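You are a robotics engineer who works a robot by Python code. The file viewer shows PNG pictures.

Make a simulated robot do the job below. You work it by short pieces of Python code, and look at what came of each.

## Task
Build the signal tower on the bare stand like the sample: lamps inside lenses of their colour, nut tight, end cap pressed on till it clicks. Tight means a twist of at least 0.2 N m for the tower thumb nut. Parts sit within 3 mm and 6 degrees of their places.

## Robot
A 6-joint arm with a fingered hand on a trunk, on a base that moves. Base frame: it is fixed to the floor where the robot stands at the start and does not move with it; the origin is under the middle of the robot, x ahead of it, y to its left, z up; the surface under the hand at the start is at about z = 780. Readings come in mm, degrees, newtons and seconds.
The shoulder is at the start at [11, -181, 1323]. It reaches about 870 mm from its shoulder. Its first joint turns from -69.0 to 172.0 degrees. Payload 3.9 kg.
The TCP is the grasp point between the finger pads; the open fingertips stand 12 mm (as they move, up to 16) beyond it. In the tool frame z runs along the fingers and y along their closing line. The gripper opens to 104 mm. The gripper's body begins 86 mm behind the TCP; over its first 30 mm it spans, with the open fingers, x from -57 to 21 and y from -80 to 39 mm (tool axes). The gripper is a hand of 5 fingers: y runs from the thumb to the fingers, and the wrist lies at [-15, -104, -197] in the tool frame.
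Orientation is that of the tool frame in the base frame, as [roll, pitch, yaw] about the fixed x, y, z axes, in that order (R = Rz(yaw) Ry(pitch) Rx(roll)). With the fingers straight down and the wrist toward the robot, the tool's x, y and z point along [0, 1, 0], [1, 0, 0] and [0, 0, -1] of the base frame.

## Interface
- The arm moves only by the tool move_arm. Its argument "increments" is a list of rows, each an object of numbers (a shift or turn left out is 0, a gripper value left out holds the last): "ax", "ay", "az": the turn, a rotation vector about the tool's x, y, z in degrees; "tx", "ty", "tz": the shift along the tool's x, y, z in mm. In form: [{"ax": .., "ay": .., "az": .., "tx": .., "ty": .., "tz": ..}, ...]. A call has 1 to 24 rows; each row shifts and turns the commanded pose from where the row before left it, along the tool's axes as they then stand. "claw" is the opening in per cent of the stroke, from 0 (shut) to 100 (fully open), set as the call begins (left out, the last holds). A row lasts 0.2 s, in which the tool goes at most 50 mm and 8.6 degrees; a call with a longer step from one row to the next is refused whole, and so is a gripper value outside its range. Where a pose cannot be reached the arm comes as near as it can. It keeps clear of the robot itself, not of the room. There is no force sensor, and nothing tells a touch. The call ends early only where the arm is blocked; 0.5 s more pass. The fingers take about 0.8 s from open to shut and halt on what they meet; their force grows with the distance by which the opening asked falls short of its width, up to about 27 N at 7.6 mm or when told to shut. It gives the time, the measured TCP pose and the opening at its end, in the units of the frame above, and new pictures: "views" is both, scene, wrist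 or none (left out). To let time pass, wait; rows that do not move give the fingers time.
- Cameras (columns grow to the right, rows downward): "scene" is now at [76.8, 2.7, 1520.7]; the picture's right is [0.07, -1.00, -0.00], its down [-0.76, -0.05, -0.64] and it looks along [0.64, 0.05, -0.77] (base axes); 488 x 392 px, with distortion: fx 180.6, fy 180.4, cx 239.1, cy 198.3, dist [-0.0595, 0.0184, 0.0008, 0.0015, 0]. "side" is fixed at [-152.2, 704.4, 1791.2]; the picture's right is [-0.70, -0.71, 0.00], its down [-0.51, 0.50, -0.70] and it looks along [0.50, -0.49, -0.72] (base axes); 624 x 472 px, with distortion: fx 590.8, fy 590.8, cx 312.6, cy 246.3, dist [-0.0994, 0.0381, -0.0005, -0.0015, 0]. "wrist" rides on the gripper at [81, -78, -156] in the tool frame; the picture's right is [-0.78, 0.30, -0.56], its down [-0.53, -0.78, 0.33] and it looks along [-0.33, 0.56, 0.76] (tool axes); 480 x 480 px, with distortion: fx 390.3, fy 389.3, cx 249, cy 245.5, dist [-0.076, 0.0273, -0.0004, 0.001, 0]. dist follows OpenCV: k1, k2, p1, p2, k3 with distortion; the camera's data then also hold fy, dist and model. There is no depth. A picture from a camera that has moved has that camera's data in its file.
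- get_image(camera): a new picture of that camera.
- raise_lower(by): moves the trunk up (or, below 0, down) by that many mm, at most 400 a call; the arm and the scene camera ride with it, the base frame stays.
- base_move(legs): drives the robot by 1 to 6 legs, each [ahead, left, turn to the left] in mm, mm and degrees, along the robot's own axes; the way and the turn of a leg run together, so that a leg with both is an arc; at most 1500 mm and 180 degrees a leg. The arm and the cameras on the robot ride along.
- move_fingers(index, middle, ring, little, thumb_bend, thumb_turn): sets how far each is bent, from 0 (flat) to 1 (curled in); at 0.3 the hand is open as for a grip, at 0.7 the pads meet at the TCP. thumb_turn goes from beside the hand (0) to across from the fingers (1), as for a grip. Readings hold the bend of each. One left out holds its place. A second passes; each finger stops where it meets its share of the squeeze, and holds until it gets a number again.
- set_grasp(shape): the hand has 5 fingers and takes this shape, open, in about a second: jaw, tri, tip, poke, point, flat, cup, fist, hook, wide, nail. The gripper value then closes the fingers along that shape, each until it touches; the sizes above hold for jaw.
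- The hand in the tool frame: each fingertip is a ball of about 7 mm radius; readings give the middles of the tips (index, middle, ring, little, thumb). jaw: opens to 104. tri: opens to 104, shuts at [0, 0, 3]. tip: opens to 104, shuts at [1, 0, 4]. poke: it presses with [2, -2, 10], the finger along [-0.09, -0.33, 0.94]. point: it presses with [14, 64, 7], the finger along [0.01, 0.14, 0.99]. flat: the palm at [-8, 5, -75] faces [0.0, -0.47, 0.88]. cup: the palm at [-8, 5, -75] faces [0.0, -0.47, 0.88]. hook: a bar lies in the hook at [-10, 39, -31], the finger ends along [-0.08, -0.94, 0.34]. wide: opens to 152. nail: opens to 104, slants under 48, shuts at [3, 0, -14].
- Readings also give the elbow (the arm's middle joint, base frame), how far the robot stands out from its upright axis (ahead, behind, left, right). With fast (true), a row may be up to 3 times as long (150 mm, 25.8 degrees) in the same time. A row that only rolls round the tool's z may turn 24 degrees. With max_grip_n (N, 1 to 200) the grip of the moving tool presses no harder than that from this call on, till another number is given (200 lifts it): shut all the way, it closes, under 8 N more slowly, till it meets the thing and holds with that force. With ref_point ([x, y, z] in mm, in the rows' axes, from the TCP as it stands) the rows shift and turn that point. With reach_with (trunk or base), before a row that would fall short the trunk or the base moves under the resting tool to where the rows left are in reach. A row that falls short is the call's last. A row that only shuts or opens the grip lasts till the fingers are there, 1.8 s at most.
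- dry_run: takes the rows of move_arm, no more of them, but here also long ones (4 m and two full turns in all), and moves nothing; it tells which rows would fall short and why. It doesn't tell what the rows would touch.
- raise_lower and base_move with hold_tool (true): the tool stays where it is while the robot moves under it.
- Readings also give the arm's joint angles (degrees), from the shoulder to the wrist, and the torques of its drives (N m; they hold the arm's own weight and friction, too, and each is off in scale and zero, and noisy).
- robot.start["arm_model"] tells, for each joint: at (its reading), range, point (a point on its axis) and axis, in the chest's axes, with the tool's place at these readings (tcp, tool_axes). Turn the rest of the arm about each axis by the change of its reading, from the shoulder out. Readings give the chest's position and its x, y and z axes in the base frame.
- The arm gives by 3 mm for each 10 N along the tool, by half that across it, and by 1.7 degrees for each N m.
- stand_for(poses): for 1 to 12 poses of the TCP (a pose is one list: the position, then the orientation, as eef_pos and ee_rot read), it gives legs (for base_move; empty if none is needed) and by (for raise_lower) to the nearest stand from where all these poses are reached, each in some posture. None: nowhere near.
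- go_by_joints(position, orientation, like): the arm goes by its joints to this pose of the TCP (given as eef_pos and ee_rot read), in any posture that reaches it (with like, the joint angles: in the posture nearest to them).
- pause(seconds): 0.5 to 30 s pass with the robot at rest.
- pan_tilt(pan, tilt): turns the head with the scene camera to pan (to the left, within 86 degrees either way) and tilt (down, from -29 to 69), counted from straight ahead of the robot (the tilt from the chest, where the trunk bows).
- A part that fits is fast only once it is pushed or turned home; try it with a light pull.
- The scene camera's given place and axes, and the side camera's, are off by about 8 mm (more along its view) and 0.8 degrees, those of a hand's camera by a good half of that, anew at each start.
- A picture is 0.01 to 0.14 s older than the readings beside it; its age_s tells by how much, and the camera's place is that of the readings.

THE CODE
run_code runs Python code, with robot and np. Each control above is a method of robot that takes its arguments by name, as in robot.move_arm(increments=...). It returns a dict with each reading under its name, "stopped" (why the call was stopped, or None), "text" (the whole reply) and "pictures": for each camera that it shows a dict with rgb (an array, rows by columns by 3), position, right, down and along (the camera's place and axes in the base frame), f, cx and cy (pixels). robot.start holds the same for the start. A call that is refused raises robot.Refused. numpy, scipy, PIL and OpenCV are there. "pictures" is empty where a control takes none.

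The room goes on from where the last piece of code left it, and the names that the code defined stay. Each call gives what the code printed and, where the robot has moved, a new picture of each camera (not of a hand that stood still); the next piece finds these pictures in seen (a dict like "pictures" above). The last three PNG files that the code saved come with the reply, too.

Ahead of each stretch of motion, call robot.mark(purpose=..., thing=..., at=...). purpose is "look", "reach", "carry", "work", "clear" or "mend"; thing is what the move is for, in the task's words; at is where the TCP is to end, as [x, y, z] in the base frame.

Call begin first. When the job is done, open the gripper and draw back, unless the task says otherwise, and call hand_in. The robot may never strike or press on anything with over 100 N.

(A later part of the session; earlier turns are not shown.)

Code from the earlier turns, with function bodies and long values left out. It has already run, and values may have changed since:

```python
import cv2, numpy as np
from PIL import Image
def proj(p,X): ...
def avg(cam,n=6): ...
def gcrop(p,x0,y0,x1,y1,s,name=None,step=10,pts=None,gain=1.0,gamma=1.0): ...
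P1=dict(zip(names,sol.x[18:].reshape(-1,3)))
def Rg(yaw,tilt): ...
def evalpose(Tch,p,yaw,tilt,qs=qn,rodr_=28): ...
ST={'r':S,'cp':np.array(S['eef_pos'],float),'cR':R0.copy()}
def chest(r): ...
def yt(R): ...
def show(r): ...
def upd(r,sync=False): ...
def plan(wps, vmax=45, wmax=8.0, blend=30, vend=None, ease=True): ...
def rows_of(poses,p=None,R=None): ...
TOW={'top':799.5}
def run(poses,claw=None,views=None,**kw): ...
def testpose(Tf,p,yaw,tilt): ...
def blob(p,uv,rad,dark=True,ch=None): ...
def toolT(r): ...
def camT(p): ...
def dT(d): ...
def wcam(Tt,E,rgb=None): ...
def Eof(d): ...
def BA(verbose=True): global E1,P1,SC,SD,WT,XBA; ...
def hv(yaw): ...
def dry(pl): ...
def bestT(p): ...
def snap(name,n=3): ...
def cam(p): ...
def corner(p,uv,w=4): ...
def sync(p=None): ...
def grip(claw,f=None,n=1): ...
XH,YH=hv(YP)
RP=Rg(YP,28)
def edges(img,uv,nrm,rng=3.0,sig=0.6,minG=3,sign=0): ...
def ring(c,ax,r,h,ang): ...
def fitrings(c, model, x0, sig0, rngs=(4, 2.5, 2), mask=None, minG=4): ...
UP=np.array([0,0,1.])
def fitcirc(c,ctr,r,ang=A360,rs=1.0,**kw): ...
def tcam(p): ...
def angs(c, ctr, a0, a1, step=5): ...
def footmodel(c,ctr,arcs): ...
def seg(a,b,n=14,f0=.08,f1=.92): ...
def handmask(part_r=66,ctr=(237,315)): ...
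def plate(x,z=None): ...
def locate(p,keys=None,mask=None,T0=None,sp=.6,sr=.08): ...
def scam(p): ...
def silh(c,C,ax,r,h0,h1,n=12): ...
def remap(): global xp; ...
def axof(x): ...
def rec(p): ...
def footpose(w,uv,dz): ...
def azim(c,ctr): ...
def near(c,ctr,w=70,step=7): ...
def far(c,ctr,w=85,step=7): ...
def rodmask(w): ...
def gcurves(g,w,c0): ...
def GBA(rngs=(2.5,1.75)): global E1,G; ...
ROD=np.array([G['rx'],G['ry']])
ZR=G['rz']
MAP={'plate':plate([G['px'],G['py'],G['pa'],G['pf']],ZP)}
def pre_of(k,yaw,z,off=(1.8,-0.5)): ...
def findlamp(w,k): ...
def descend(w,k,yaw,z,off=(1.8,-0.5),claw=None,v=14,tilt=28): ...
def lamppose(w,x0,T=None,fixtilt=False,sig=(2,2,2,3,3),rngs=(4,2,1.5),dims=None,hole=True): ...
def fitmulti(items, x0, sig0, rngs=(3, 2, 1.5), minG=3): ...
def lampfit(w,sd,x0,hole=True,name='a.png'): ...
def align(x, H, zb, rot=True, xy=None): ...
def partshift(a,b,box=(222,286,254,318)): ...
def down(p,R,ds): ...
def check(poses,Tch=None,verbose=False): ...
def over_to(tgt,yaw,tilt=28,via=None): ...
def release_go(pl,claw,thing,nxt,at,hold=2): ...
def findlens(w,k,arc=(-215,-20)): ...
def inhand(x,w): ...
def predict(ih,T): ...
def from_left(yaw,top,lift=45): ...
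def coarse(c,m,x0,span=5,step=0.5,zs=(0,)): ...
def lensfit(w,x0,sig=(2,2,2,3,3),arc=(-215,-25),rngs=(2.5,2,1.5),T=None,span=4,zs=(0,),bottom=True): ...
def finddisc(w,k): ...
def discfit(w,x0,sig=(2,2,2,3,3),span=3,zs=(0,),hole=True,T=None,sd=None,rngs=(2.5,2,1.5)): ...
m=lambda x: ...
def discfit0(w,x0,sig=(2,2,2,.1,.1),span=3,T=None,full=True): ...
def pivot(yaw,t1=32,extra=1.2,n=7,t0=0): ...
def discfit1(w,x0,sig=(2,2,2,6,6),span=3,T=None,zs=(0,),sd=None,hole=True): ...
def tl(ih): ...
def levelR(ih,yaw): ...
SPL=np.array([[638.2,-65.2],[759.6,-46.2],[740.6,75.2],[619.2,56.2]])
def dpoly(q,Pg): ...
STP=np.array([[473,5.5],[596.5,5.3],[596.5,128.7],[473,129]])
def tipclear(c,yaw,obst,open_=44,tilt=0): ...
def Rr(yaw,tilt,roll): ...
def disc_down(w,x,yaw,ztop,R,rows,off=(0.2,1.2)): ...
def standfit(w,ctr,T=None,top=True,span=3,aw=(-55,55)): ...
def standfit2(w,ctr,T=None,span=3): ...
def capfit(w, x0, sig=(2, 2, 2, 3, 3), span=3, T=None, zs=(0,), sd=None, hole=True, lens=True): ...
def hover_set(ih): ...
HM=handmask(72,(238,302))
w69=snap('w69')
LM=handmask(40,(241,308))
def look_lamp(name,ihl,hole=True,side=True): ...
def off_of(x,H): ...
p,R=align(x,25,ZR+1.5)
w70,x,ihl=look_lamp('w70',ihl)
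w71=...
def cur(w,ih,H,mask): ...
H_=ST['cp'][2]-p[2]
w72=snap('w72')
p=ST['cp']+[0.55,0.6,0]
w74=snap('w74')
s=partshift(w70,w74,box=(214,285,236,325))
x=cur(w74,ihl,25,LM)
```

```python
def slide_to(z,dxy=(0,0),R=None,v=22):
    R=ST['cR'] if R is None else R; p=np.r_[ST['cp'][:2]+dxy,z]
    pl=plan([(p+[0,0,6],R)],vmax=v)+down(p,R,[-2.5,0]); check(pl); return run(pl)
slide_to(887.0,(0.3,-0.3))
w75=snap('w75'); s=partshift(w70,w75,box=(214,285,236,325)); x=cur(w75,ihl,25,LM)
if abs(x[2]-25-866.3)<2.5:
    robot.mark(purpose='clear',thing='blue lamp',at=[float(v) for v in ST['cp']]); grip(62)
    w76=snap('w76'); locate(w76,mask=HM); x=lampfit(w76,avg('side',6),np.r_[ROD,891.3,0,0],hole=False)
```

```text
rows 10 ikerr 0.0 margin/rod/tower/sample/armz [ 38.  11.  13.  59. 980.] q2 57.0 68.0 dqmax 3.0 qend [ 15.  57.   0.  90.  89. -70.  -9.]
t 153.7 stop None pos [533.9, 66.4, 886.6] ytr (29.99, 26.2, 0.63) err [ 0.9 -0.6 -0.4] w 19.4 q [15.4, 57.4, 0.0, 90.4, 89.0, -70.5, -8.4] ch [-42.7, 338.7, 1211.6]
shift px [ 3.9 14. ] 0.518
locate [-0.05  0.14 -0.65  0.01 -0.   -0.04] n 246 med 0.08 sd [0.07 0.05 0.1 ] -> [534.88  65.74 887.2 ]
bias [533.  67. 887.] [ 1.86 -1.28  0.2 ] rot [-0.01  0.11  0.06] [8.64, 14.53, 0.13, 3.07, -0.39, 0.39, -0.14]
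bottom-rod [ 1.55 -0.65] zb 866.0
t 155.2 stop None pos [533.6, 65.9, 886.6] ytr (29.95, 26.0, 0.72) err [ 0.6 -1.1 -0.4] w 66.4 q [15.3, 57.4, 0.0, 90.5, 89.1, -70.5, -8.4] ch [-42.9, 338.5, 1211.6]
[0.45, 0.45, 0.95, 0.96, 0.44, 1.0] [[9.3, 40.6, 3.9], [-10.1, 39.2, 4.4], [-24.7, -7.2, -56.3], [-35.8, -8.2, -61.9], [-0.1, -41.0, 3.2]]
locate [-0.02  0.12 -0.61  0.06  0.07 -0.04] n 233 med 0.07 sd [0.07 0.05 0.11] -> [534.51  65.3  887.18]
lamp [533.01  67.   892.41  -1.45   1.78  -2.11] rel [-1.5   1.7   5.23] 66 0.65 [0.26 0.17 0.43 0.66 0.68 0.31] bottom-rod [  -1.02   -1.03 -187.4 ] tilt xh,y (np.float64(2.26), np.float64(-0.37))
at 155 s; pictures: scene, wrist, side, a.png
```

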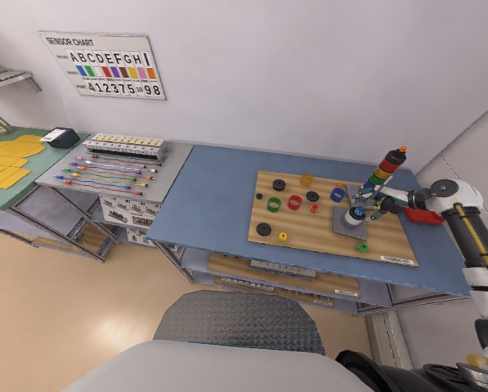

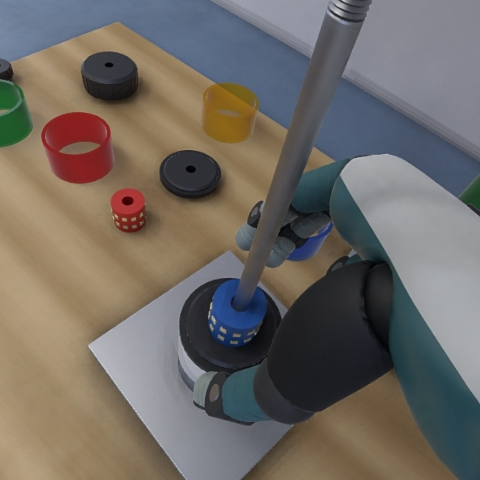

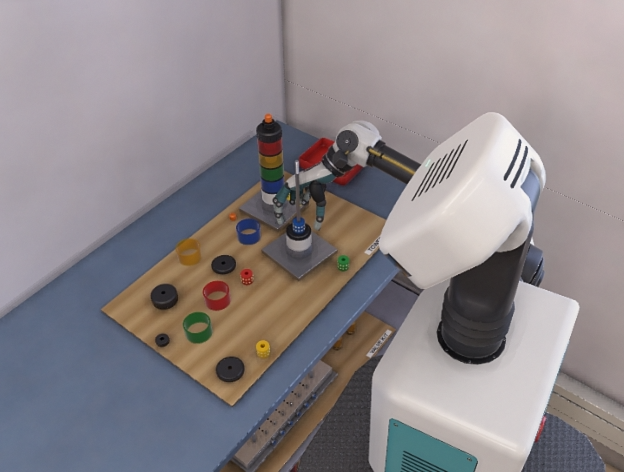

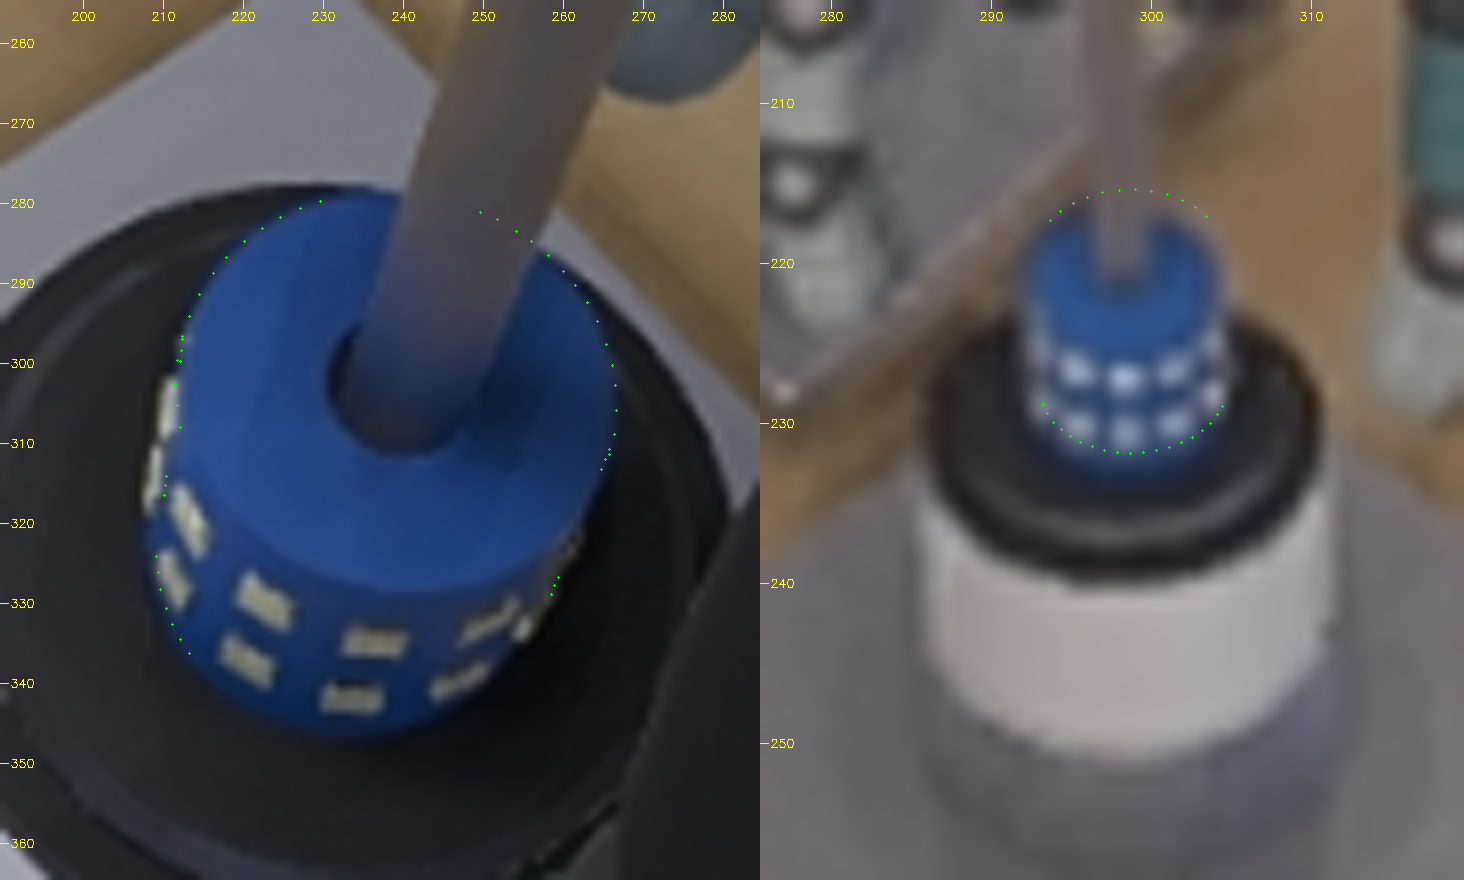

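```python
Tch=chest(ST['r']); print(P1['lensB'],P1['d1'])
def ev(p,yw,t):
    e=evalpose(Tch,np.array(p,float),yw,t); return None if e is None else (e[0].round().tolist(),np.round(e[1:]).tolist())
for yw in range(-100,1,10):
    print(yw,'lens28',ev(np.r_[P1['lensB'][:2],810],yw,28),'lens0',ev(np.r_[P1['lensB'][:2],830],yw,0),'d1',ev(np.r_[P1['d1'][:2],800],yw,0))
obst=[np.r_[P1['lampR'][:2],13],np.r_[P1['lensY'][:2],28],np.r_[P1['lensR'][:2],28],np.r_[P1['lensB'][:2],28]]
for yw in range(-70,1,10): print(yw,tipclear(P1['d1'],yw,obst,open_=41),tipclear(P1['lensB'],yw-30,[np.r_[P1['cap'][:2],8]],open_=45,tilt=28))
```

```text
[658.85150792 113.58659549 820.34646635] [626.53508054 215.81885362 799.21966558]
-100 lens28 ([42.0, 4.0, 0.0, 50.0, -42.0, -82.0, 126.0], [27.0, 19.0, 29.0, 77.0]) lens0 None d1 None
-90 lens28 ([37.0, 5.0, 0.0, 59.0, -39.0, -78.0, 115.0], [28.0, 14.0, 27.0, 79.0]) lens0 ([64.0, 6.0, 0.0, 19.0, -34.0, -87.0, 104.0], [-1.0, 43.0, 18.0, 138.0]) d1 ([58.0, -4.0, 0.0, 25.0, -37.0, -93.0, 111.0], [5.0, 89.0, 125.0, 110.0])
-80 lens28 ([33.0, 7.0, 0.0, 66.0, -34.0, -73.0, 106.0], [30.0, 13.0, 21.0, 74.0]) lens0 ([56.0, 6.0, 0.0, 35.0, -33.0, -88.0, 91.0], [15.0, 46.0, 17.0, 137.0]) d1 ([51.0, -4.0, 0.0, 37.0, -40.0, -91.0, 99.0], [17.0, 87.0, 124.0, 107.0])
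-70 lens28 ([29.0, 9.0, 0.0, 71.0, -27.0, -69.0, 96.0], [32.0, 9.0, 18.0, 66.0]) lens0 ([50.0, 7.0, 0.0, 45.0, -32.0, -86.0, 81.0], [25.0, 48.0, 20.0, 137.0]) d1 ([46.0, -4.0, 0.0, 47.0, -40.0, -88.0, 88.0], [19.0, 85.0, 126.0, 107.0])
-60 lens28 ([27.0, 12.0, 0.0, 75.0, -19.0, -65.0, 85.0], [35.0, -9.0, 17.0, 62.0]) lens0 ([46.0, 8.0, 0.0, 53.0, -29.0, -83.0, 70.0], [31.0, 46.0, 20.0, 126.0]) d1 ([42.0, -4.0, 0.0, 54.0, -39.0, -85.0, 78.0], [19.0, 84.0, 127.0, 108.0])
-50 lens28 ([25.0, 15.0, 0.0, 78.0, -9.0, -62.0, 75.0], [38.0, -32.0, 14.0, 62.0]) lens0 ([43.0, 9.0, 0.0, 59.0, -25.0, -80.0, 60.0], [32.0, 33.0, 23.0, 113.0]) d1 ([39.0, -3.0, 0.0, 60.0, -37.0, -81.0, 67.0], [20.0, 85.0, 128.0, 95.0])
-40 lens28 ([24.0, 19.0, 0.0, 79.0, 2.0, -59.0, 64.0], [42.0, -52.0, 16.0, 66.0]) lens0 ([40.0, 10.0, 0.0, 64.0, -20.0, -77.0, 50.0], [33.0, 14.0, 28.0, 103.0]) d1 ([36.0, -2.0, 0.0, 66.0, -33.0, -78.0, 57.0], [21.0, 88.0, 133.0, 85.0])
-30 lens28 ([24.0, 22.0, 0.0, 79.0, 14.0, -57.0, 52.0], [45.0, -56.0, 15.0, 74.0]) lens0 ([38.0, 12.0, 0.0, 69.0, -14.0, -75.0, 40.0], [35.0, -5.0, 23.0, 97.0]) d1 ([34.0, -1.0, 0.0, 70.0, -27.0, -75.0, 46.0], [22.0, 90.0, 130.0, 77.0])
-20 lens28 ([26.0, 26.0, 0.0, 78.0, 26.0, -56.0, 38.0], [46.0, -57.0, 3.0, 84.0]) lens0 ([36.0, 14.0, 0.0, 72.0, -6.0, -73.0, 30.0], [37.0, -24.0, 21.0, 94.0]) d1 ([32.0, 1.0, 0.0, 74.0, -20.0, -73.0, 35.0], [24.0, 74.0, 128.0, 71.0])
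-10 lens28 ([28.0, 28.0, 0.0, 74.0, 38.0, -57.0, 24.0], [47.0, -67.0, -5.0, 98.0]) lens0 ([35.0, 17.0, 0.0, 74.0, 2.0, -71.0, 20.0], [40.0, -41.0, 21.0, 94.0]) d1 ([31.0, 3.0, 0.0, 77.0, -13.0, -71.0, 25.0], [26.0, 55.0, 128.0, 68.0])
0 lens28 ([33.0, 30.0, 0.0, 68.0, 49.0, -60.0, 9.0], [48.0, -62.0, -9.0, 114.0]) lens0 ([35.0, 19.0, 0.0, 75.0, 11.0, -70.0, 10.0], [42.0, -50.0, 23.0, 97.0]) d1 ([30.0, 5.0, 0.0, 79.0, -4.0, -70.0, 14.0], [28.0, 36.0, 129.0, 67.0])
-70 [32, 31, 24] [-2, 3, 68]
-60 [36, 30, 20] [-3, 0, 61]
-50 [41, 31, 18] [-2, -2, 54]
-40 [34, 34, 19] [0, -3, 46]
-30 [27, 38, 21] [4, -2, 38]
-20 [21, 38, 17] [9, 0, 29]
-10 [15, 31, 11] [14, 4, 21]
0 [11, 24, 7] [17, 9, 14]
at 155 s; pictures: none, as the robot has not moved
```

```python
TOW['top']=891.3; MAP.pop('d1',None)
yaw=-50; xh,yh=hv(yaw); tgt=np.r_[P1['d1'][:2],813]-0.2*xh-1.2*yh
p=ST['cp'].copy()
wp=[(p+[0,0,30]-5*XH,ST['cR'],25),(np.r_[ROD,1082]-8*XH,RP),([555,150,1092],Rg(15,22)),([610,215,1000],Rg(-25,8)),(tgt+[0,0,45],Rg(yaw,0)),(tgt,Rg(yaw,0),20)]
pl=plan(wp); check(pl); dry(pl)
robot.mark(purpose='reach',thing='black disc',at=[float(tgt[0]),float(tgt[1]),800.5])
run(pl); w77=snap('w77'); x=discfit0(w77,np.r_[P1['d1'],0,0]); Image.fromarray(w77['im']).save('a.png')
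```

```text
rows 19 ikerr 0.0 margin/rod/tower/sample/armz [  6.  13.   9.  53. 886.] q2 -4.0 66.0 dqmax 17.0 qend [ 39.  -3.   0.  63. -37. -83.  66.]
t 159.6 stop None pos [627.3, 215.2, 811.8] ytr (-50.0, 0.0, 0.1) err [ 1.7 -1.4 -1.2] w 66.5 q [39.1, -3.2, 0.0, 62.9, -36.4, -83.3, 65.5] ch [-42.9, 341.0, 1210.9]
disc [ 6.2650e+02  2.1502e+02  7.9866e+02 -3.0000e-02 -2.0000e-02] xh,y,z [  0.03  -0.88 -13.59] 107 0.06 [0.03 0.12 0.19 0.1  0.09]
at 160 s; pictures: scene, wrist, side, a.png
```

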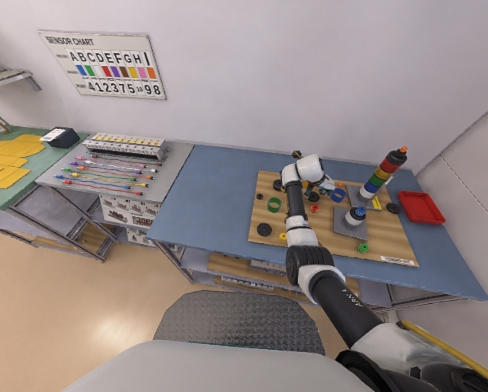

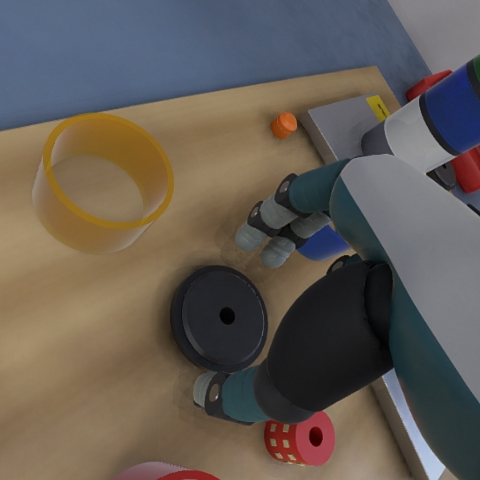

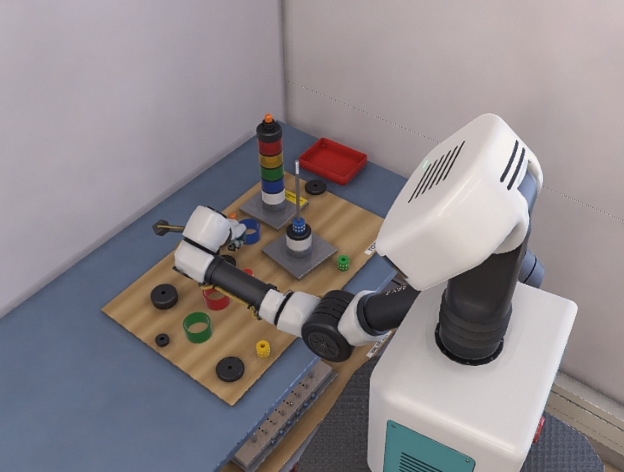

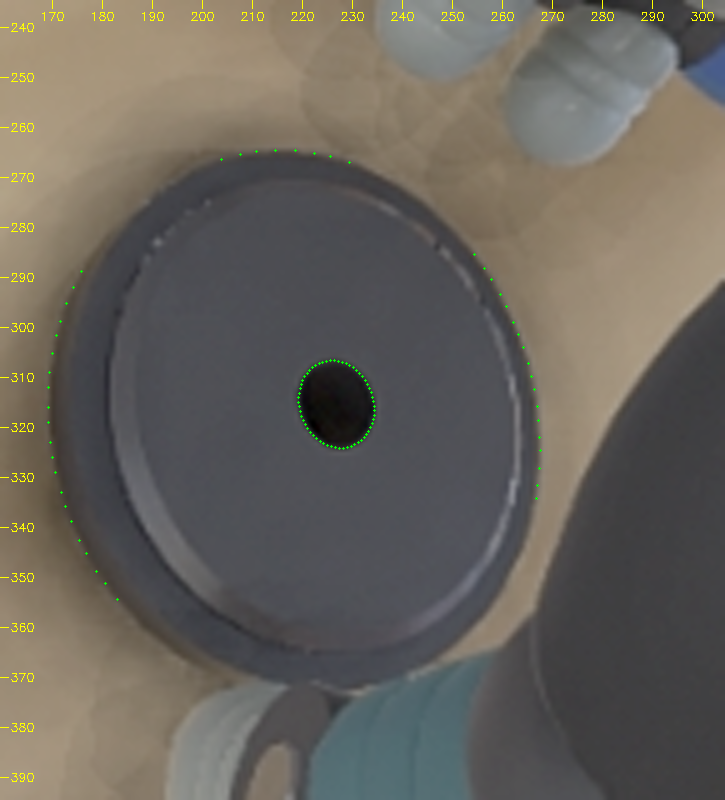

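```python
def pick_disc(w,x,yaw,name):
    R=Rg(yaw,0); disc_down(w,x,yaw,-1.6,R,[0.62,0.25,0.05,0]); a=snap(name+'a'); x=discfit0(a,x); dz=x[2]-a['T'][2,3]
    if dz<-1.7 or dz>-0.3:
        disc_down(a,x,yaw,-1.1,R,[0]); a=snap(name+'b'); x=discfit0(a,x); dz=x[2]-a['T'][2,3]
    print('dz',dz)
    if -2.1<dz<-0.2:
        grip(0,5,n=2); b=snap(name+'c'); x=discfit0(b,x,sig=(2,2,2,2,2)); Image.fromarray(np.hstack([a['im'],b['im']])).save('a.png'); return b,x
    Image.fromarray(a['im']).save('a.png'); return a,x
w78,x=pick_disc(w77,x,yaw,'w78')
```

```text
t 160.8 stop None pos [624.2, 216.1, 800.4] ytr (-50.0, 0.0, 0.1) err [ 0.1 -2.  -0.6] w 66.5 q [38.4, -3.5, 0.0, 61.9, -36.8, -82.0, 66.6] ch [-42.9, 341.0, 1210.9]
[[9.0, 39.2, 4.4], [-10.1, 39.2, 4.4], [-24.3, -6.6, -56.0], [-35.8, -8.2, -61.9], [-0.1, -41.0, 3.2]] [16.07, 0.79, 0.25, 6.46, -1.28, 0.25, 0.07]
disc [ 6.2601e+02  2.1473e+02  7.9850e+02 -5.0000e-02 -2.0000e-02] xh,y,z [ 0.    2.77 -2.48] 107 0.07 [0.03 0.13 0.19 0.1  0.09]
t 161.2 stop None pos [625.9, 215.0, 798.8] ytr (-50.0, -0.1, 0.1) err [ 0.9 -1.8 -0.8] w 66.4 q [38.6, -3.4, 0.0, 61.4, -36.8, -81.7, 66.7] ch [-42.9, 341.0, 1210.9]
[[9.0, 39.2, 4.4], [-10.1, 39.2, 4.4], [-24.3, -6.6, -56.0], [-35.8, -8.2, -61.9], [-0.1, -41.0, 3.2]] [16.15, 1.09, -0.25, 6.18, -1.25, 0.31, 0.04]
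disc [ 6.2700e+02  2.1486e+02  7.9880e+02 -1.0000e-01 -5.0000e-02] xh,y,z [-0.26  1.48 -1.09] 105 0.07 [0.03 0.13 0.18 0.1  0.09]
dz -1.0854348474240396
t 162.6 stop None pos [626.2, 214.9, 798.5] ytr (-50.0, -0.1, 0.1) err [ 1.2 -1.9 -1.1] w 50.0 q [38.6, -3.4, 0.0, 61.3, -36.7, -81.7, 66.8] ch [-42.8, 341.0, 1210.9]
[0.52, 0.52, 0.96, 0.97, 0.5, 1.0] [[8.5, 30.2, 4.3], [-9.2, 31.5, 4.2], [-25.6, -6.9, -56.5], [-35.8, -8.5, -62.8], [0.2, -34.9, 3.3]]
disc [ 6.2586e+02  2.1684e+02  7.9871e+02 -3.8000e-01 -1.6000e-01] xh,y,z [ 0.02 -1.07 -0.87] 103 0.07 [0.03 0.16 0.25 0.32 0.2 ]
at 163 s; pictures: scene, wrist, side, a.png
```

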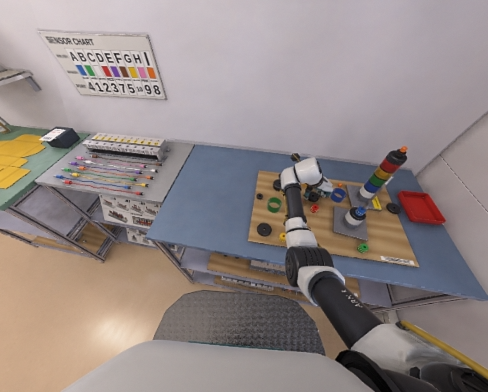

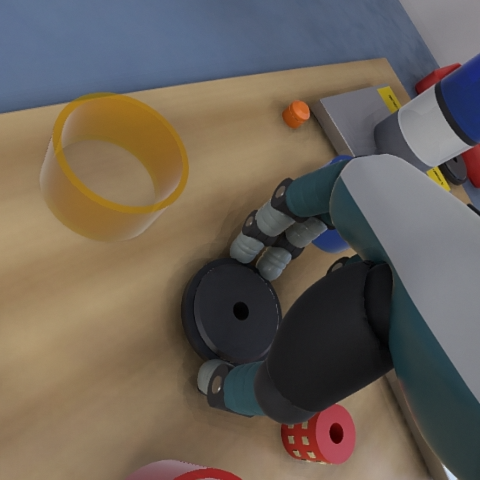

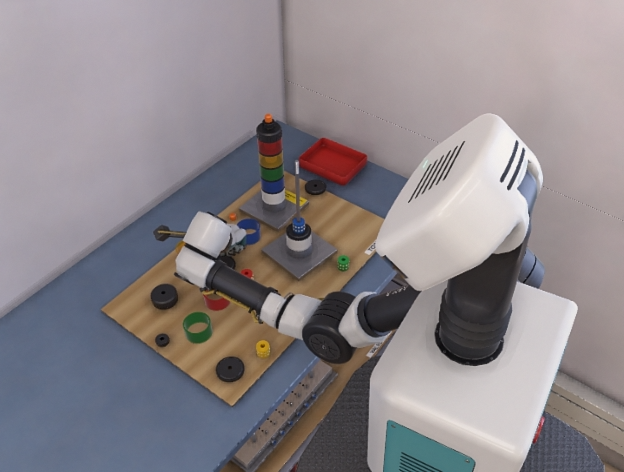

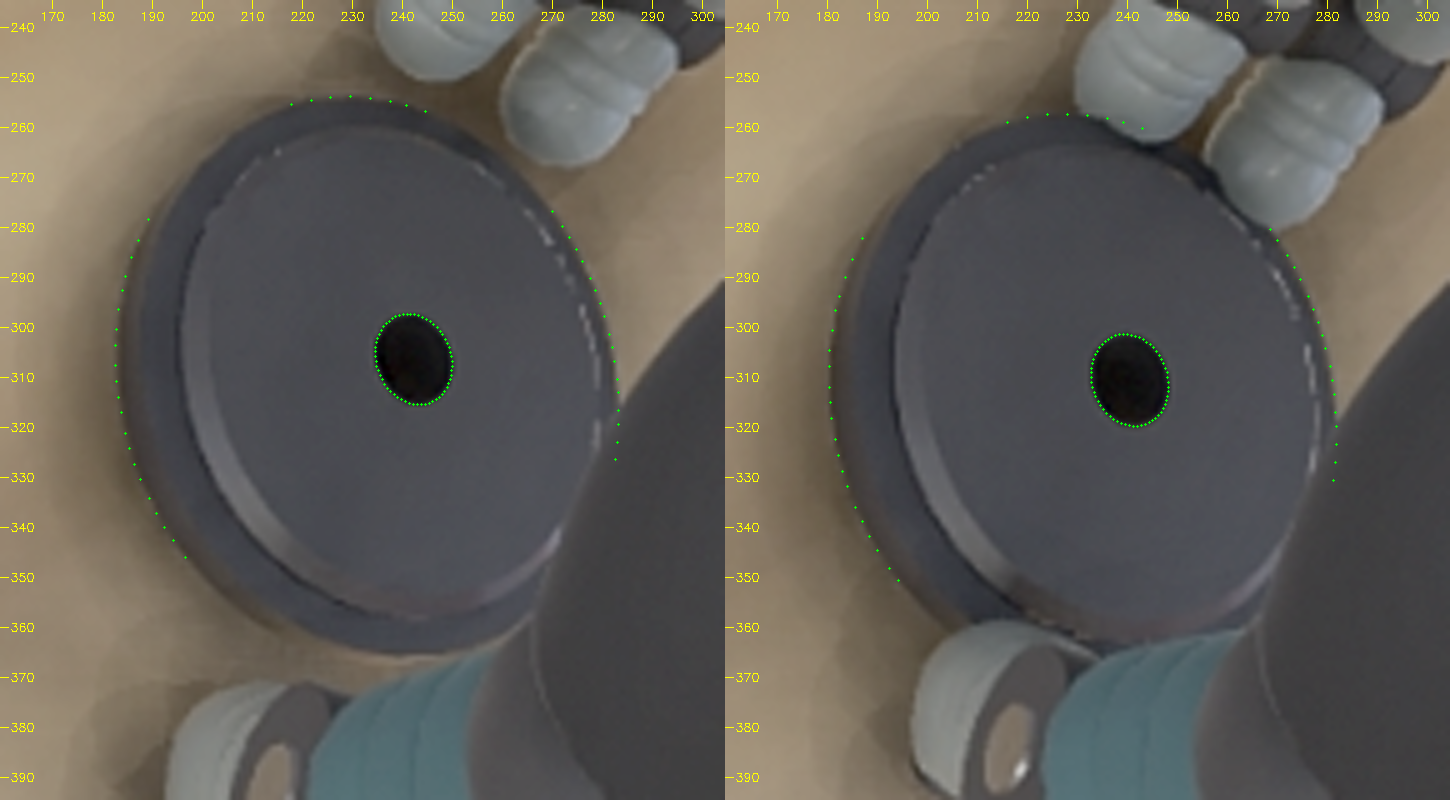

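```python
ihd=inhand(x,w78); yaw=-62; R=Rg(yaw,0)
top=np.r_[P1['lensB'][:2],820.35+9+11]-R@ihd[0]; p=ST['cp'].copy()
pl=[(p+[0,0,2],ST['cR']),(p+[0,0,7],ST['cR'])]; sv=ST['cp'].copy(); ST['cp']=pl[-1][0]
pl+=plan([(p+[3,-8,46],ST['cR'],16),(top+[0,0,6],R,24),(top,R,10)],blend=20); ST['cp']=sv
check(pl); dry(pl)
robot.mark(purpose='carry',thing='black disc onto the blue lens',at=[float(top[0]),float(top[1]),829.3])
run(pl); w79=snap('w79'); xd=discfit0(w79,predict(ihd,w79['T']),sig=(2,2,2,2,2)); xl=standfit2(w79,P1['lensB'])
gcrop(w79,150,235,305,405,6,'a.png',pts=np.vstack([w79['sp']]),gamma=.7)
```

```text
rows 10 ikerr 0.0 margin/rod/tower/sample/armz [ 20.  71.  58.  18. 883.] q2 -3.0 8.0 dqmax 3.0 qend [ 47.   8.   0.  53. -29. -85.  71.]
t 165.1 stop None pos [660.5, 111.3, 840.7] ytr (-61.7, -0.2, -0.1) err [ 1.2 -1.3 -0.5] w 48.9 q [47.3, 7.6, 0.0, 53.3, -29.7, -85.5, 70.8] ch [-42.5, 340.5, 1210.9]
disc [ 6.6011e+02  1.1260e+02  8.3891e+02 -2.6500e+00 -6.0000e-02] xh,y,z [-0.3  -1.65 -1.77] 99 0.08 [0.05 0.18 0.28 0.31 0.25]
lens at [658.85 112.9  819.76] [ 0.   -0.68 -0.59] 71 0.09 [0.07 0.17 0.4 ]
at 165 s; pictures: scene, wrist, side, a.png
```

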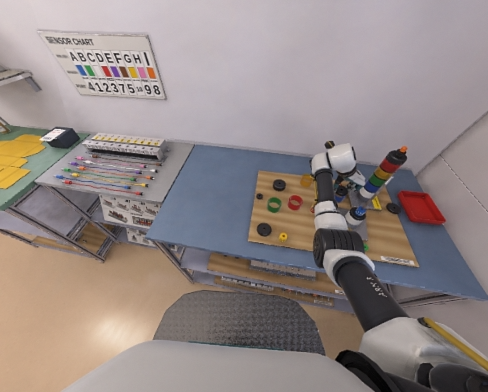

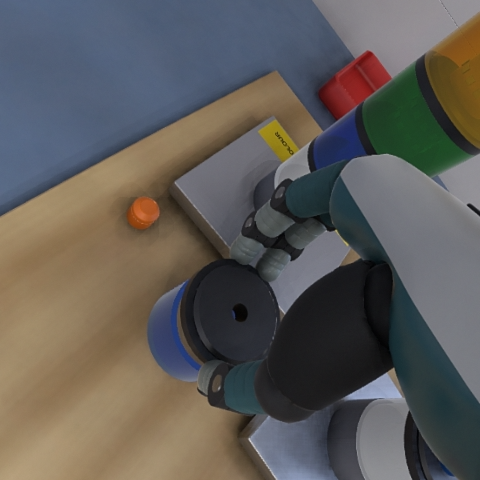

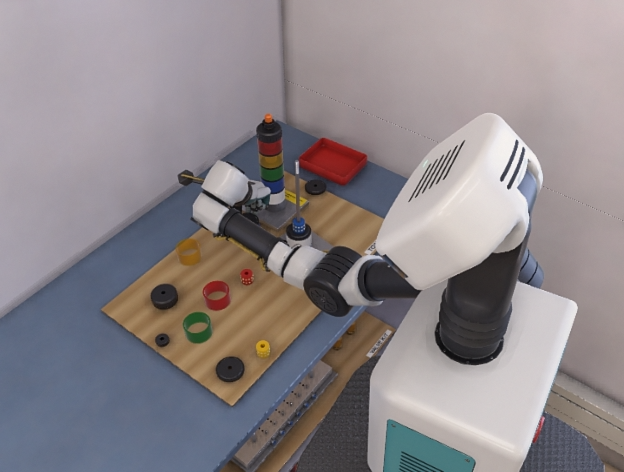

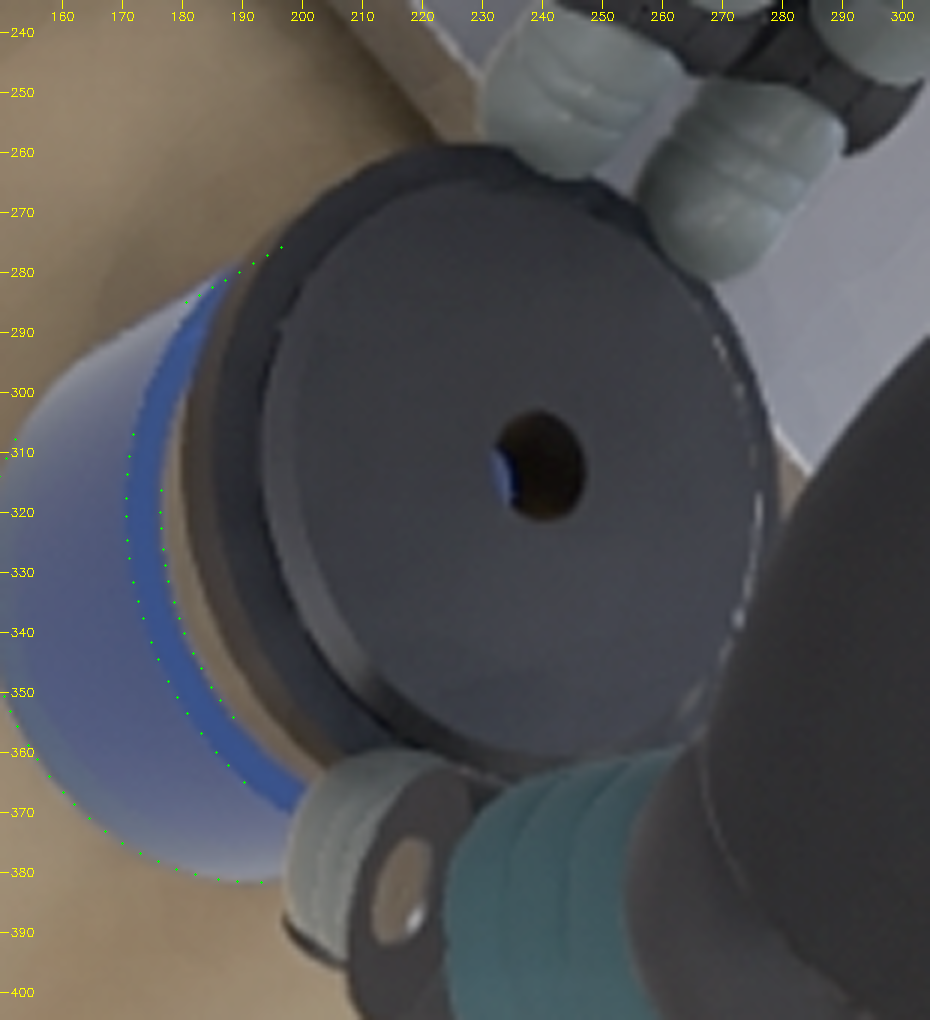

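```python
p,R=align(xd,11,xl[2]-3+0.2,xy=xl[:2]); print(p,yt(R)); H_=ST['cp'][2]-p[2]
run(down(p,R,[-H_+2.5,-5,-2,0]))
w80=snap('w80'); x=discfit0(w80,np.r_[xl[:2],xl[2]+8,0,0],sig=(2,2,2,2,2)); xl2=standfit2(w80,xl); print((x[:3]-xl2).round(2))
if np.linalg.norm((x[:3]-xl2)[:2])<2 and (x[2]-xl2[2])<10.5:
    robot.mark(purpose='clear',thing='black disc',at=[float(v) for v in ST['cp']]); grip(67)
    w81=snap('w81'); x=discfit0(w81,np.r_[xl[:2],xl[2]+8,0,0],sig=(2,2,2,2,2)); xl2=standfit2(w81,xl); print((x[:3]-xl2).round(2))
    Image.fromarray(np.hstack([gcrop(w80,150,235,305,405,5,gamma=.7),gcrop(w81,150,235,305,405,5,gamma=.7)])).save('a.png')
for yw in (-100,-90,-80):
    Rr_=Rg(yw,28); pp=np.r_[xl[:2],815.5]-2.4*hv(yw)[0]-0.6*hv(yw)[1]
    print(yw,[(round(dpoly((pp+Rr_@np.array(t))[:2],SPL),1),round(dpoly((pp+Rr_@np.array(t))[:2],STP),1),round((pp+Rr_@np.array(t))[2],1)) for t in ST['r']['fingertips']])
```

```text
[658.18788073 112.94564647 830.29231489] (-62.02, -2.37, -1.2)
t 166.3 stop None pos [659.2, 112.3, 830.4] ytr (-61.95, -2.5, -1.1) err [ 1.  -0.6  0.1] w 48.9 q [48.9, 7.3, 0.0, 48.7, -29.8, -85.2, 70.9] ch [-40.9, 340.1, 1210.8]
disc [ 6.5799e+02  1.1346e+02  8.2864e+02 -1.2000e-01  1.9000e-01] xh,y,z [-0.38 -1.64 -1.82] 97 0.1 [0.06 0.17 0.27 0.31 0.25]
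lens at [657.79 112.03 817.67] [-1.06 -0.87 -2.08] 69 0.18 [0.1  0.2  0.45]
[ 0.19  1.42 10.97]
-100 [(20.1, 64.8, np.float64(817.0)), (24.7, 48.5, np.float64(808.2)), (73.9, 9.7, np.float64(860.3)), (79.4, 2.5, np.float64(858.6)), (83.7, 70.5, np.float64(812.7))]
-90 [(20.2, 69.9, np.float64(817.0)), (21.9, 53.5, np.float64(808.2)), (65.1, 7.7, np.float64(860.3)), (69.3, -5.5, np.float64(858.6)), (85.1, 64.8, np.float64(812.7))]
-80 [(21.1, 74.8, np.float64(817.0)), (20.0, 58.8, np.float64(808.2)), (55.9, 7.4, np.float64(860.3)), (58.7, -5.7, np.float64(858.6)), (85.4, 58.7, np.float64(812.7))]
at 166 s; pictures: scene, wrist, side
```

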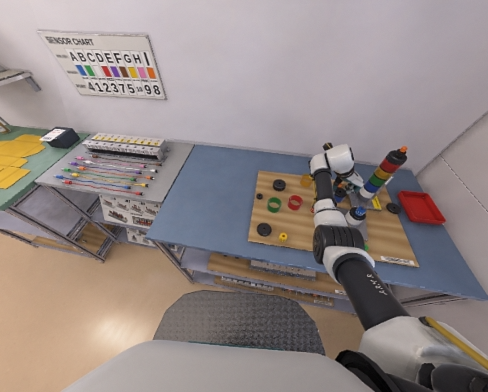

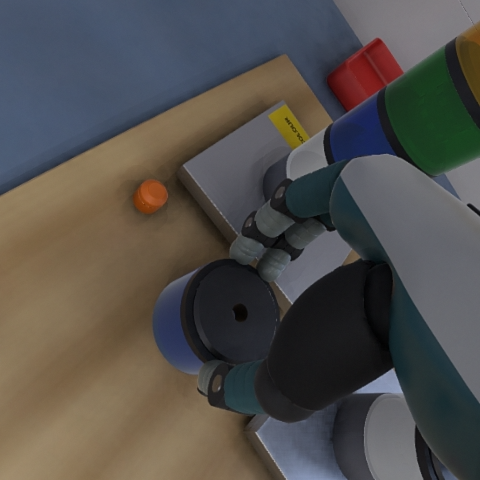

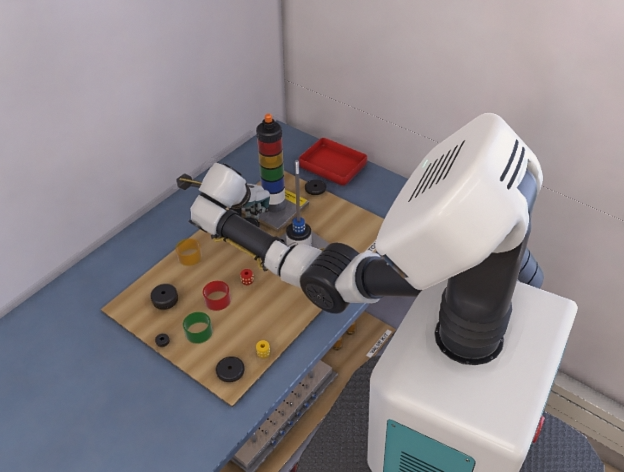

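```python
c=cam(w80); ctr=np.r_[P1['lensB'][:2],820]
Ab=angs(c,ctr,88,215,4)
m_=lambda x:[ring(np.r_[x[:2],x[2]],UP,27.9,-32,Ab)]
xx,i=fitrings(c,m_,xl,[3,3,.6],rngs=(3,2,1.5),minG=2.5); print(xx,i['n'],i['med'],i['sd'])
Image.fromarray(np.hstack([gcrop(w80,140,245,300,395,5,gamma=.6),gcrop(w80,140,245,300,395,5,gamma=.6,pts=np.vstack([i['fit'],proj(c,ring(xx,UP,27.9,0,Ab))]))])).save('a.png')
```

```text
[658.25070384 112.8796716  819.85534706] 31 0.06275389772898925 [0.12170042 0.22258022 0.56099221]
at 166 s; pictures: a.png
```

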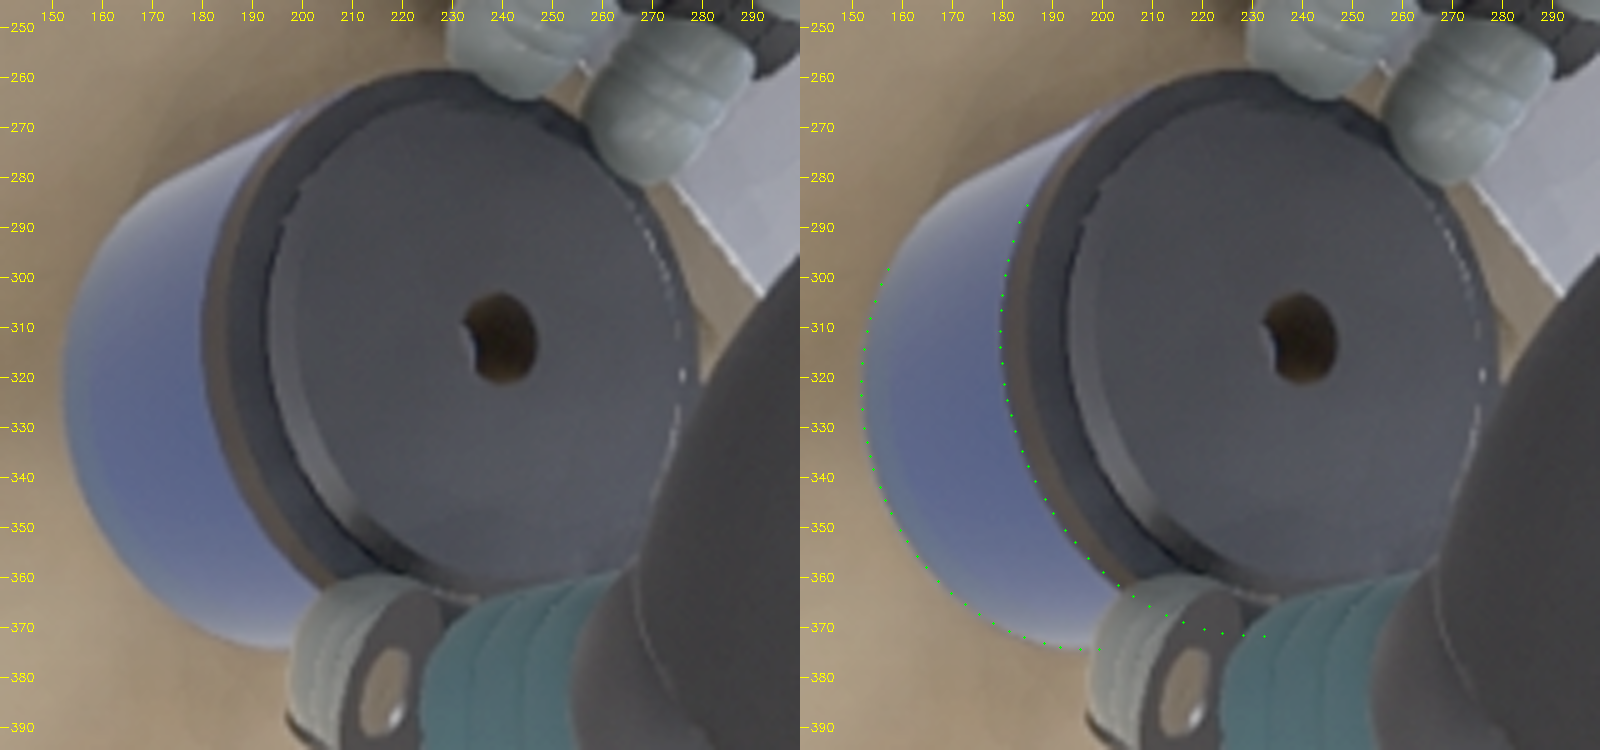

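```python
yaw=-90; ctr=np.r_[658.3,113.0]; xh,yh=hv(yaw); tgt=np.r_[ctr,814.5]-2.0*xh-0.6*yh
pl=plan([(tgt+[0,0,9],Rg(-80,12)),(tgt,Rg(yaw,28))],vmax=15,wmax=7,blend=20); check(pl,verbose=True); dry(pl)
robot.mark(purpose='clear',thing='black disc',at=[float(v) for v in ST['cp']]); grip(68)
robot.mark(purpose='reach',thing='blue lens with its disc',at=[float(v) for v in tgt]); run(pl)
w82=snap('w82'); x=capfit(w82,np.r_[ctr,828,0,0]); Image.fromarray(w82['im']).save('a.png')
```

```text
[658. 113. 829.] (-64.19, -0.65, -0.81) [ 48.   7.   0.  50. -30. -85.  74.] [  0.  30.  71.  53.  18. 922.]
[657. 113. 828.] (-68.66, 2.92, -0.22) [ 46.   7.   0.  52. -30. -85.  80.] [  0.  30.  66.  45.  19. 916.]
[657. 113. 826.] (-73.47, 6.77, 0.09) [ 45.   7.   0.  54. -31. -85.  86.] [  0.  30.  60.  37.  18. 910.]
[656. 114. 824.] (-78.25, 10.7, 0.11) [ 44.   7.   0.  55. -32. -85.  92.] [  0.  30.  54.  30.  19. 904.]
[656. 114. 822.] (-82.16, 15.46, 0.24) [ 41.   6.   0.  57. -33. -84.  99.] [  0.  29.  47.  23.  21. 895.]
[656. 114. 819.] (-85.45, 20.71, 0.35) [ 39.   6.   0.  59. -35. -82. 105.] [  0.  29.  42.  18.  23. 885.]
[656. 114. 816.] (-88.52, 25.62, 0.18) [ 37.   5.   0.  61. -37. -80. 111.] [  0.  28.  37.  13.  27. 877.]
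[656. 114. 814.] (-90.0, 28.0, 0.0) [ 36.   5.   0.  61. -39. -79. 114.] [  0.  28.  36.  12.  28. 873.]
rows 8 ikerr 0.0 margin/rod/tower/sample/armz [ 28.  36.  12.  18. 873.] q2 5.0 7.0 dqmax 6.0 qend [ 36.   5.   0.  61. -39. -79. 114.]
t 167.6 stop None pos [659.4, 112.4, 830.8] ytr (-62.05, -2.5, -1.1) err [ 1.2 -0.5  0.5] w 71.3 q [48.9, 7.3, 0.0, 48.8, -29.8, -85.2, 71.0] ch [-40.9, 340.1, 1210.8]
[0.43, 0.43, 0.96, 0.97, 0.42, 0.99] [[9.5, 42.4, 3.7], [-8.0, 42.4, 3.7], [-24.6, -6.8, -56.6], [-36.3, -9.0, -64.8], [0.0, -43.4, 3.1]]
t 169.8 stop None pos [657.5, 113.7, 815.2] ytr (-90.15, 27.9, 0.09) err [1.2 0.1 0.7] w 71.3 q [36.4, 5.0, 0.0, 60.9, -38.9, -79.4, 114.4] ch [-41.3, 340.2, 1210.8]
set [ 6.5741e+02  1.1475e+02  8.2711e+02 -3.1000e-01 -2.2000e-01 -5.0000e-01] xh,y,z [ 0.12 -1.54 11.87] 125 0.11 [0.04 0.1  0.22 0.21 0.21 0.7 ] hole bottom-rod [122.81  47.53 816.11] tilt xh,y -0.31 0.22
at 170 s; pictures: scene, wrist, side, a.png
```

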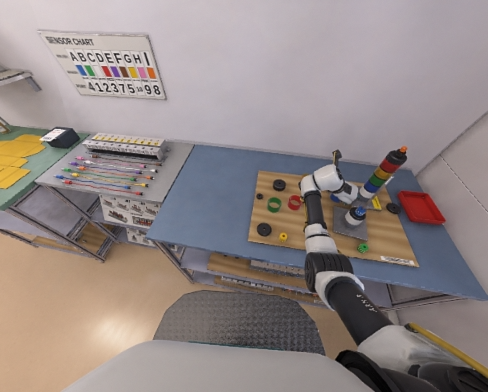

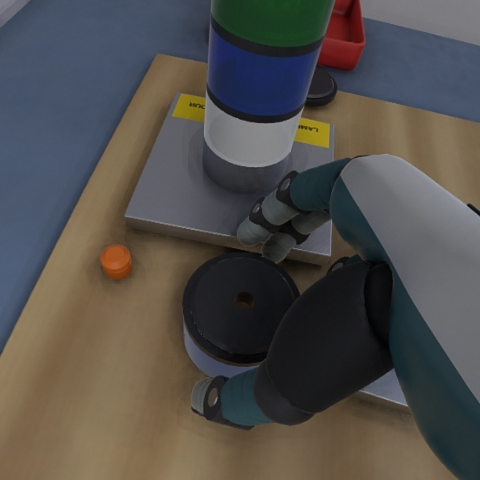

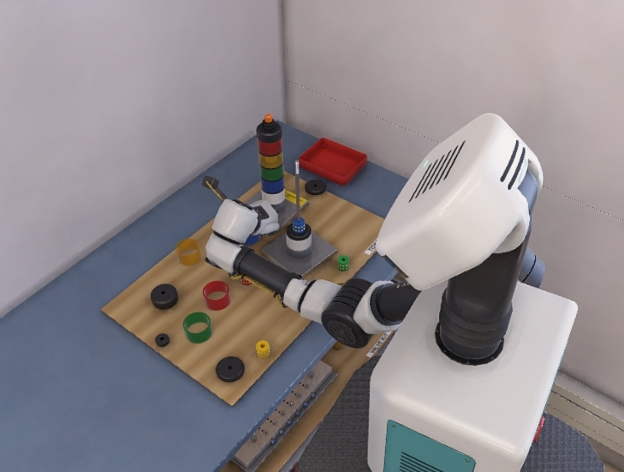

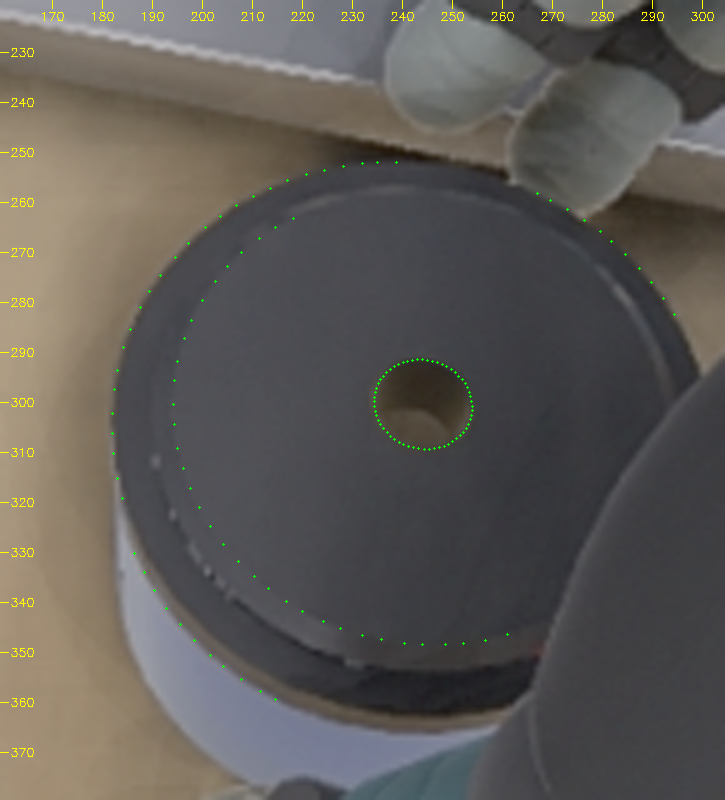

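```python
p=ST['cp']-1.8*xh-1.3*yh+[0,0,-2.2]; run([(p,Rg(yaw,28))]); grip(0,5,n=2)
w83=snap('w83'); x=capfit(w83,np.r_[ctr,827.5,0,0]); Image.fromarray(w83['im']).save('a.png'); ih=inhand(x,w83); print(tl(ih))
top=hover_set(ih); print(top)
p=ST['cp'].copy()
wp=[(p+[3,4,50],Rg(-90,28),22),([650,175,950],Rg(-70,28)),([610,200,1060],Rg(-25,28)),([560,150,1112],Rg(15,28)),(np.r_[top[:2],1104],RP,35),(np.r_[top[:2],1088],RP,15)]
pl=plan(wp,wmax=7.5); check(pl,verbose=True); dry(pl)
```

```text
t 170.4 stop None pos [655.0, 113.5, 813.9] ytr (-90.0, 27.8, 0.0) err [ 0.5 -1.4  1.6] w 71.3 q [36.0, 4.8, 0.0, 61.0, -39.1, -79.3, 114.6] ch [-41.4, 340.2, 1210.8]
t 171.9 stop None pos [655.1, 113.3, 813.8] ytr (-90.0, 27.7, 0.0) err [ 0.6 -1.6  1.5] w 49.6 q [36.1, 4.8, 0.0, 61.0, -39.1, -79.3, 114.6] ch [-41.3, 340.2, 1210.8]
[0.52, 0.52, 0.97, 0.98, 0.51, 1.0] [[9.2, 29.7, 4.1], [-9.2, 29.5, 4.5], [-23.4, -6.9, -58.9], [-35.4, -7.6, -65.5], [0.0, -35.2, 2.7]]
set [ 6.5765e+02  1.1458e+02  8.2775e+02  2.7000e-01 -2.7000e-01 -5.0000e-01] xh,y,z [ 2.21 -0.7  14.56] 120 0.09 [0.04 0.1  0.22 0.21 0.21 0.7 ] hole bottom-rod [122.94  47.38 816.75] tilt xh,y 0.27 0.27
(array([  8.75,  -0.67, -11.85]), array([28.07,  0.38]))
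[ 535.91859392   65.41840831 1055.25424712]
[655. 116. 828.] (-90.0, 28.0, 0.0) [ 36.   5.   0.  63. -38. -81. 113.] [  0.  28.  36.  12.  31. 875.]
[656. 119. 849.] (-89.53, 28.0, -0.0) [ 37.   5.   0.  66. -38. -83. 110.] [  0.  28.  38.  15.  33. 878.]
[656. 126. 871.] (-87.36, 28.0, 0.0) [ 37.   4.   0.  70. -38. -85. 106.] [  0.  27.  42.  26.  37. 880.]
[654. 144. 902.] (-80.96, 28.0, -0.0) [ 37.   3.   0.  77. -36. -87.  98.] [  0.  26.  49.  47.  51. 880.]
[651. 164. 933.] (-73.73, 28.0, 0.0) [ 38.   2.   0.  83. -34. -89.  89.] [  0.  25.  58.  72.  69. 883.]
[647. 176. 958.] (-66.5, 28.0, -0.0) [ 38.   2.   0.  89. -30. -90.  81.] [  0.  25.  62.  93.  81. 886.]
[640. 181. 976.] (-59.26, 28.0, -0.0) [ 38.   4.   0.  94. -24. -92.  73.] [  0.  23.  60. 107.  85. 887.]
[634. 185. 994.] (-52.03, 28.0, 0.0) [ 38.   6.   0.  99. -18. -94.  67.] [  0.  21.  58. 122.  90. 889.]
[ 628.  189. 1012.] (-44.8, 28.0, 0.0) [ 38.   8.   0. 103. -11. -96.  61.] [  0.  19.  58. 138.  95. 895.]
[ 621.  193. 1029.] (-37.56, 28.0, -0.0) [ 39.  11.   0. 106.  -3. -99.  57.] [  0.  16.  62. 155. 102. 902.]
[ 615.  197. 1047.] (-30.33, 28.0, -0.0) [  41.   15.    0.  108.    5. -101.   54.] [  0.  14.  71. 172. 109. 912.]
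[ 607.  196. 1062.] (-23.1, 28.0, 0.0) [  41.   19.    0.  110.   15. -103.   51.] [  0.  12.  77. 177. 110. 923.]
[ 599.  189. 1072.] (-15.86, 28.0, 0.0) [  41.   26.    0.  112.   27. -102.   50.] [  0.  13.  79. 177. 107. 935.]
[ 590.  180. 1081.] (-8.63, 28.0, 0.0) [  40.   33.    0.  113.   40. -100.   49.] [  0.  15.  82. 189. 105. 951.]
[ 580.  170. 1091.] (-1.4, 28.0, -0.0) [ 40.  40.   0. 112.  51. -97.  46.] [  0.  18.  84. 203. 105. 971.]
[ 571.  161. 1100.] (5.84, 28.0, -0.0) [ 41.  46.   0. 110.  62. -95.  41.] [  0.  20.  85. 207. 106. 990.]
[ 562.  150. 1108.] (13.07, 28.0, -0.0) [ 42.  50.   0. 108.  72. -93.  35.] [   0.   22.   78.  211.  106. 1008.]
[ 552.  122. 1109.] (20.01, 28.0, -0.0) [ 41.  57.   0. 103.  83. -91.  26.] [   0.   24.   58.  207.   97. 1031.]
[ 543.   89. 1106.] (25.74, 28.0, -0.0) [ 40.  62.   0.  98.  91. -90.  16.] [   0.   25.   47.  201.   86. 1050.]
[ 537.   68. 1100.] (29.53, 28.0, 0.0) [ 39.  65.   0.  94.  96. -91.   9.] [   0.   24.   48.  193.   80. 1059.]
[ 536.   65. 1088.] (30.0, 28.0, 0.0) [ 37.  66.   0.  94.  97. -89.   8.] [   0.   26.   40.  181.   74. 1058.]
rows 21 ikerr 0.0 margin/rod/tower/sample/armz [ 12.  36.  12.  31. 875.] q2 2.0 66.0 dqmax 12.0 qend [ 37.  66.   0.  94.  97. -89.   8.]
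at 172 s; pictures: scene, wrist, side, a.png
```

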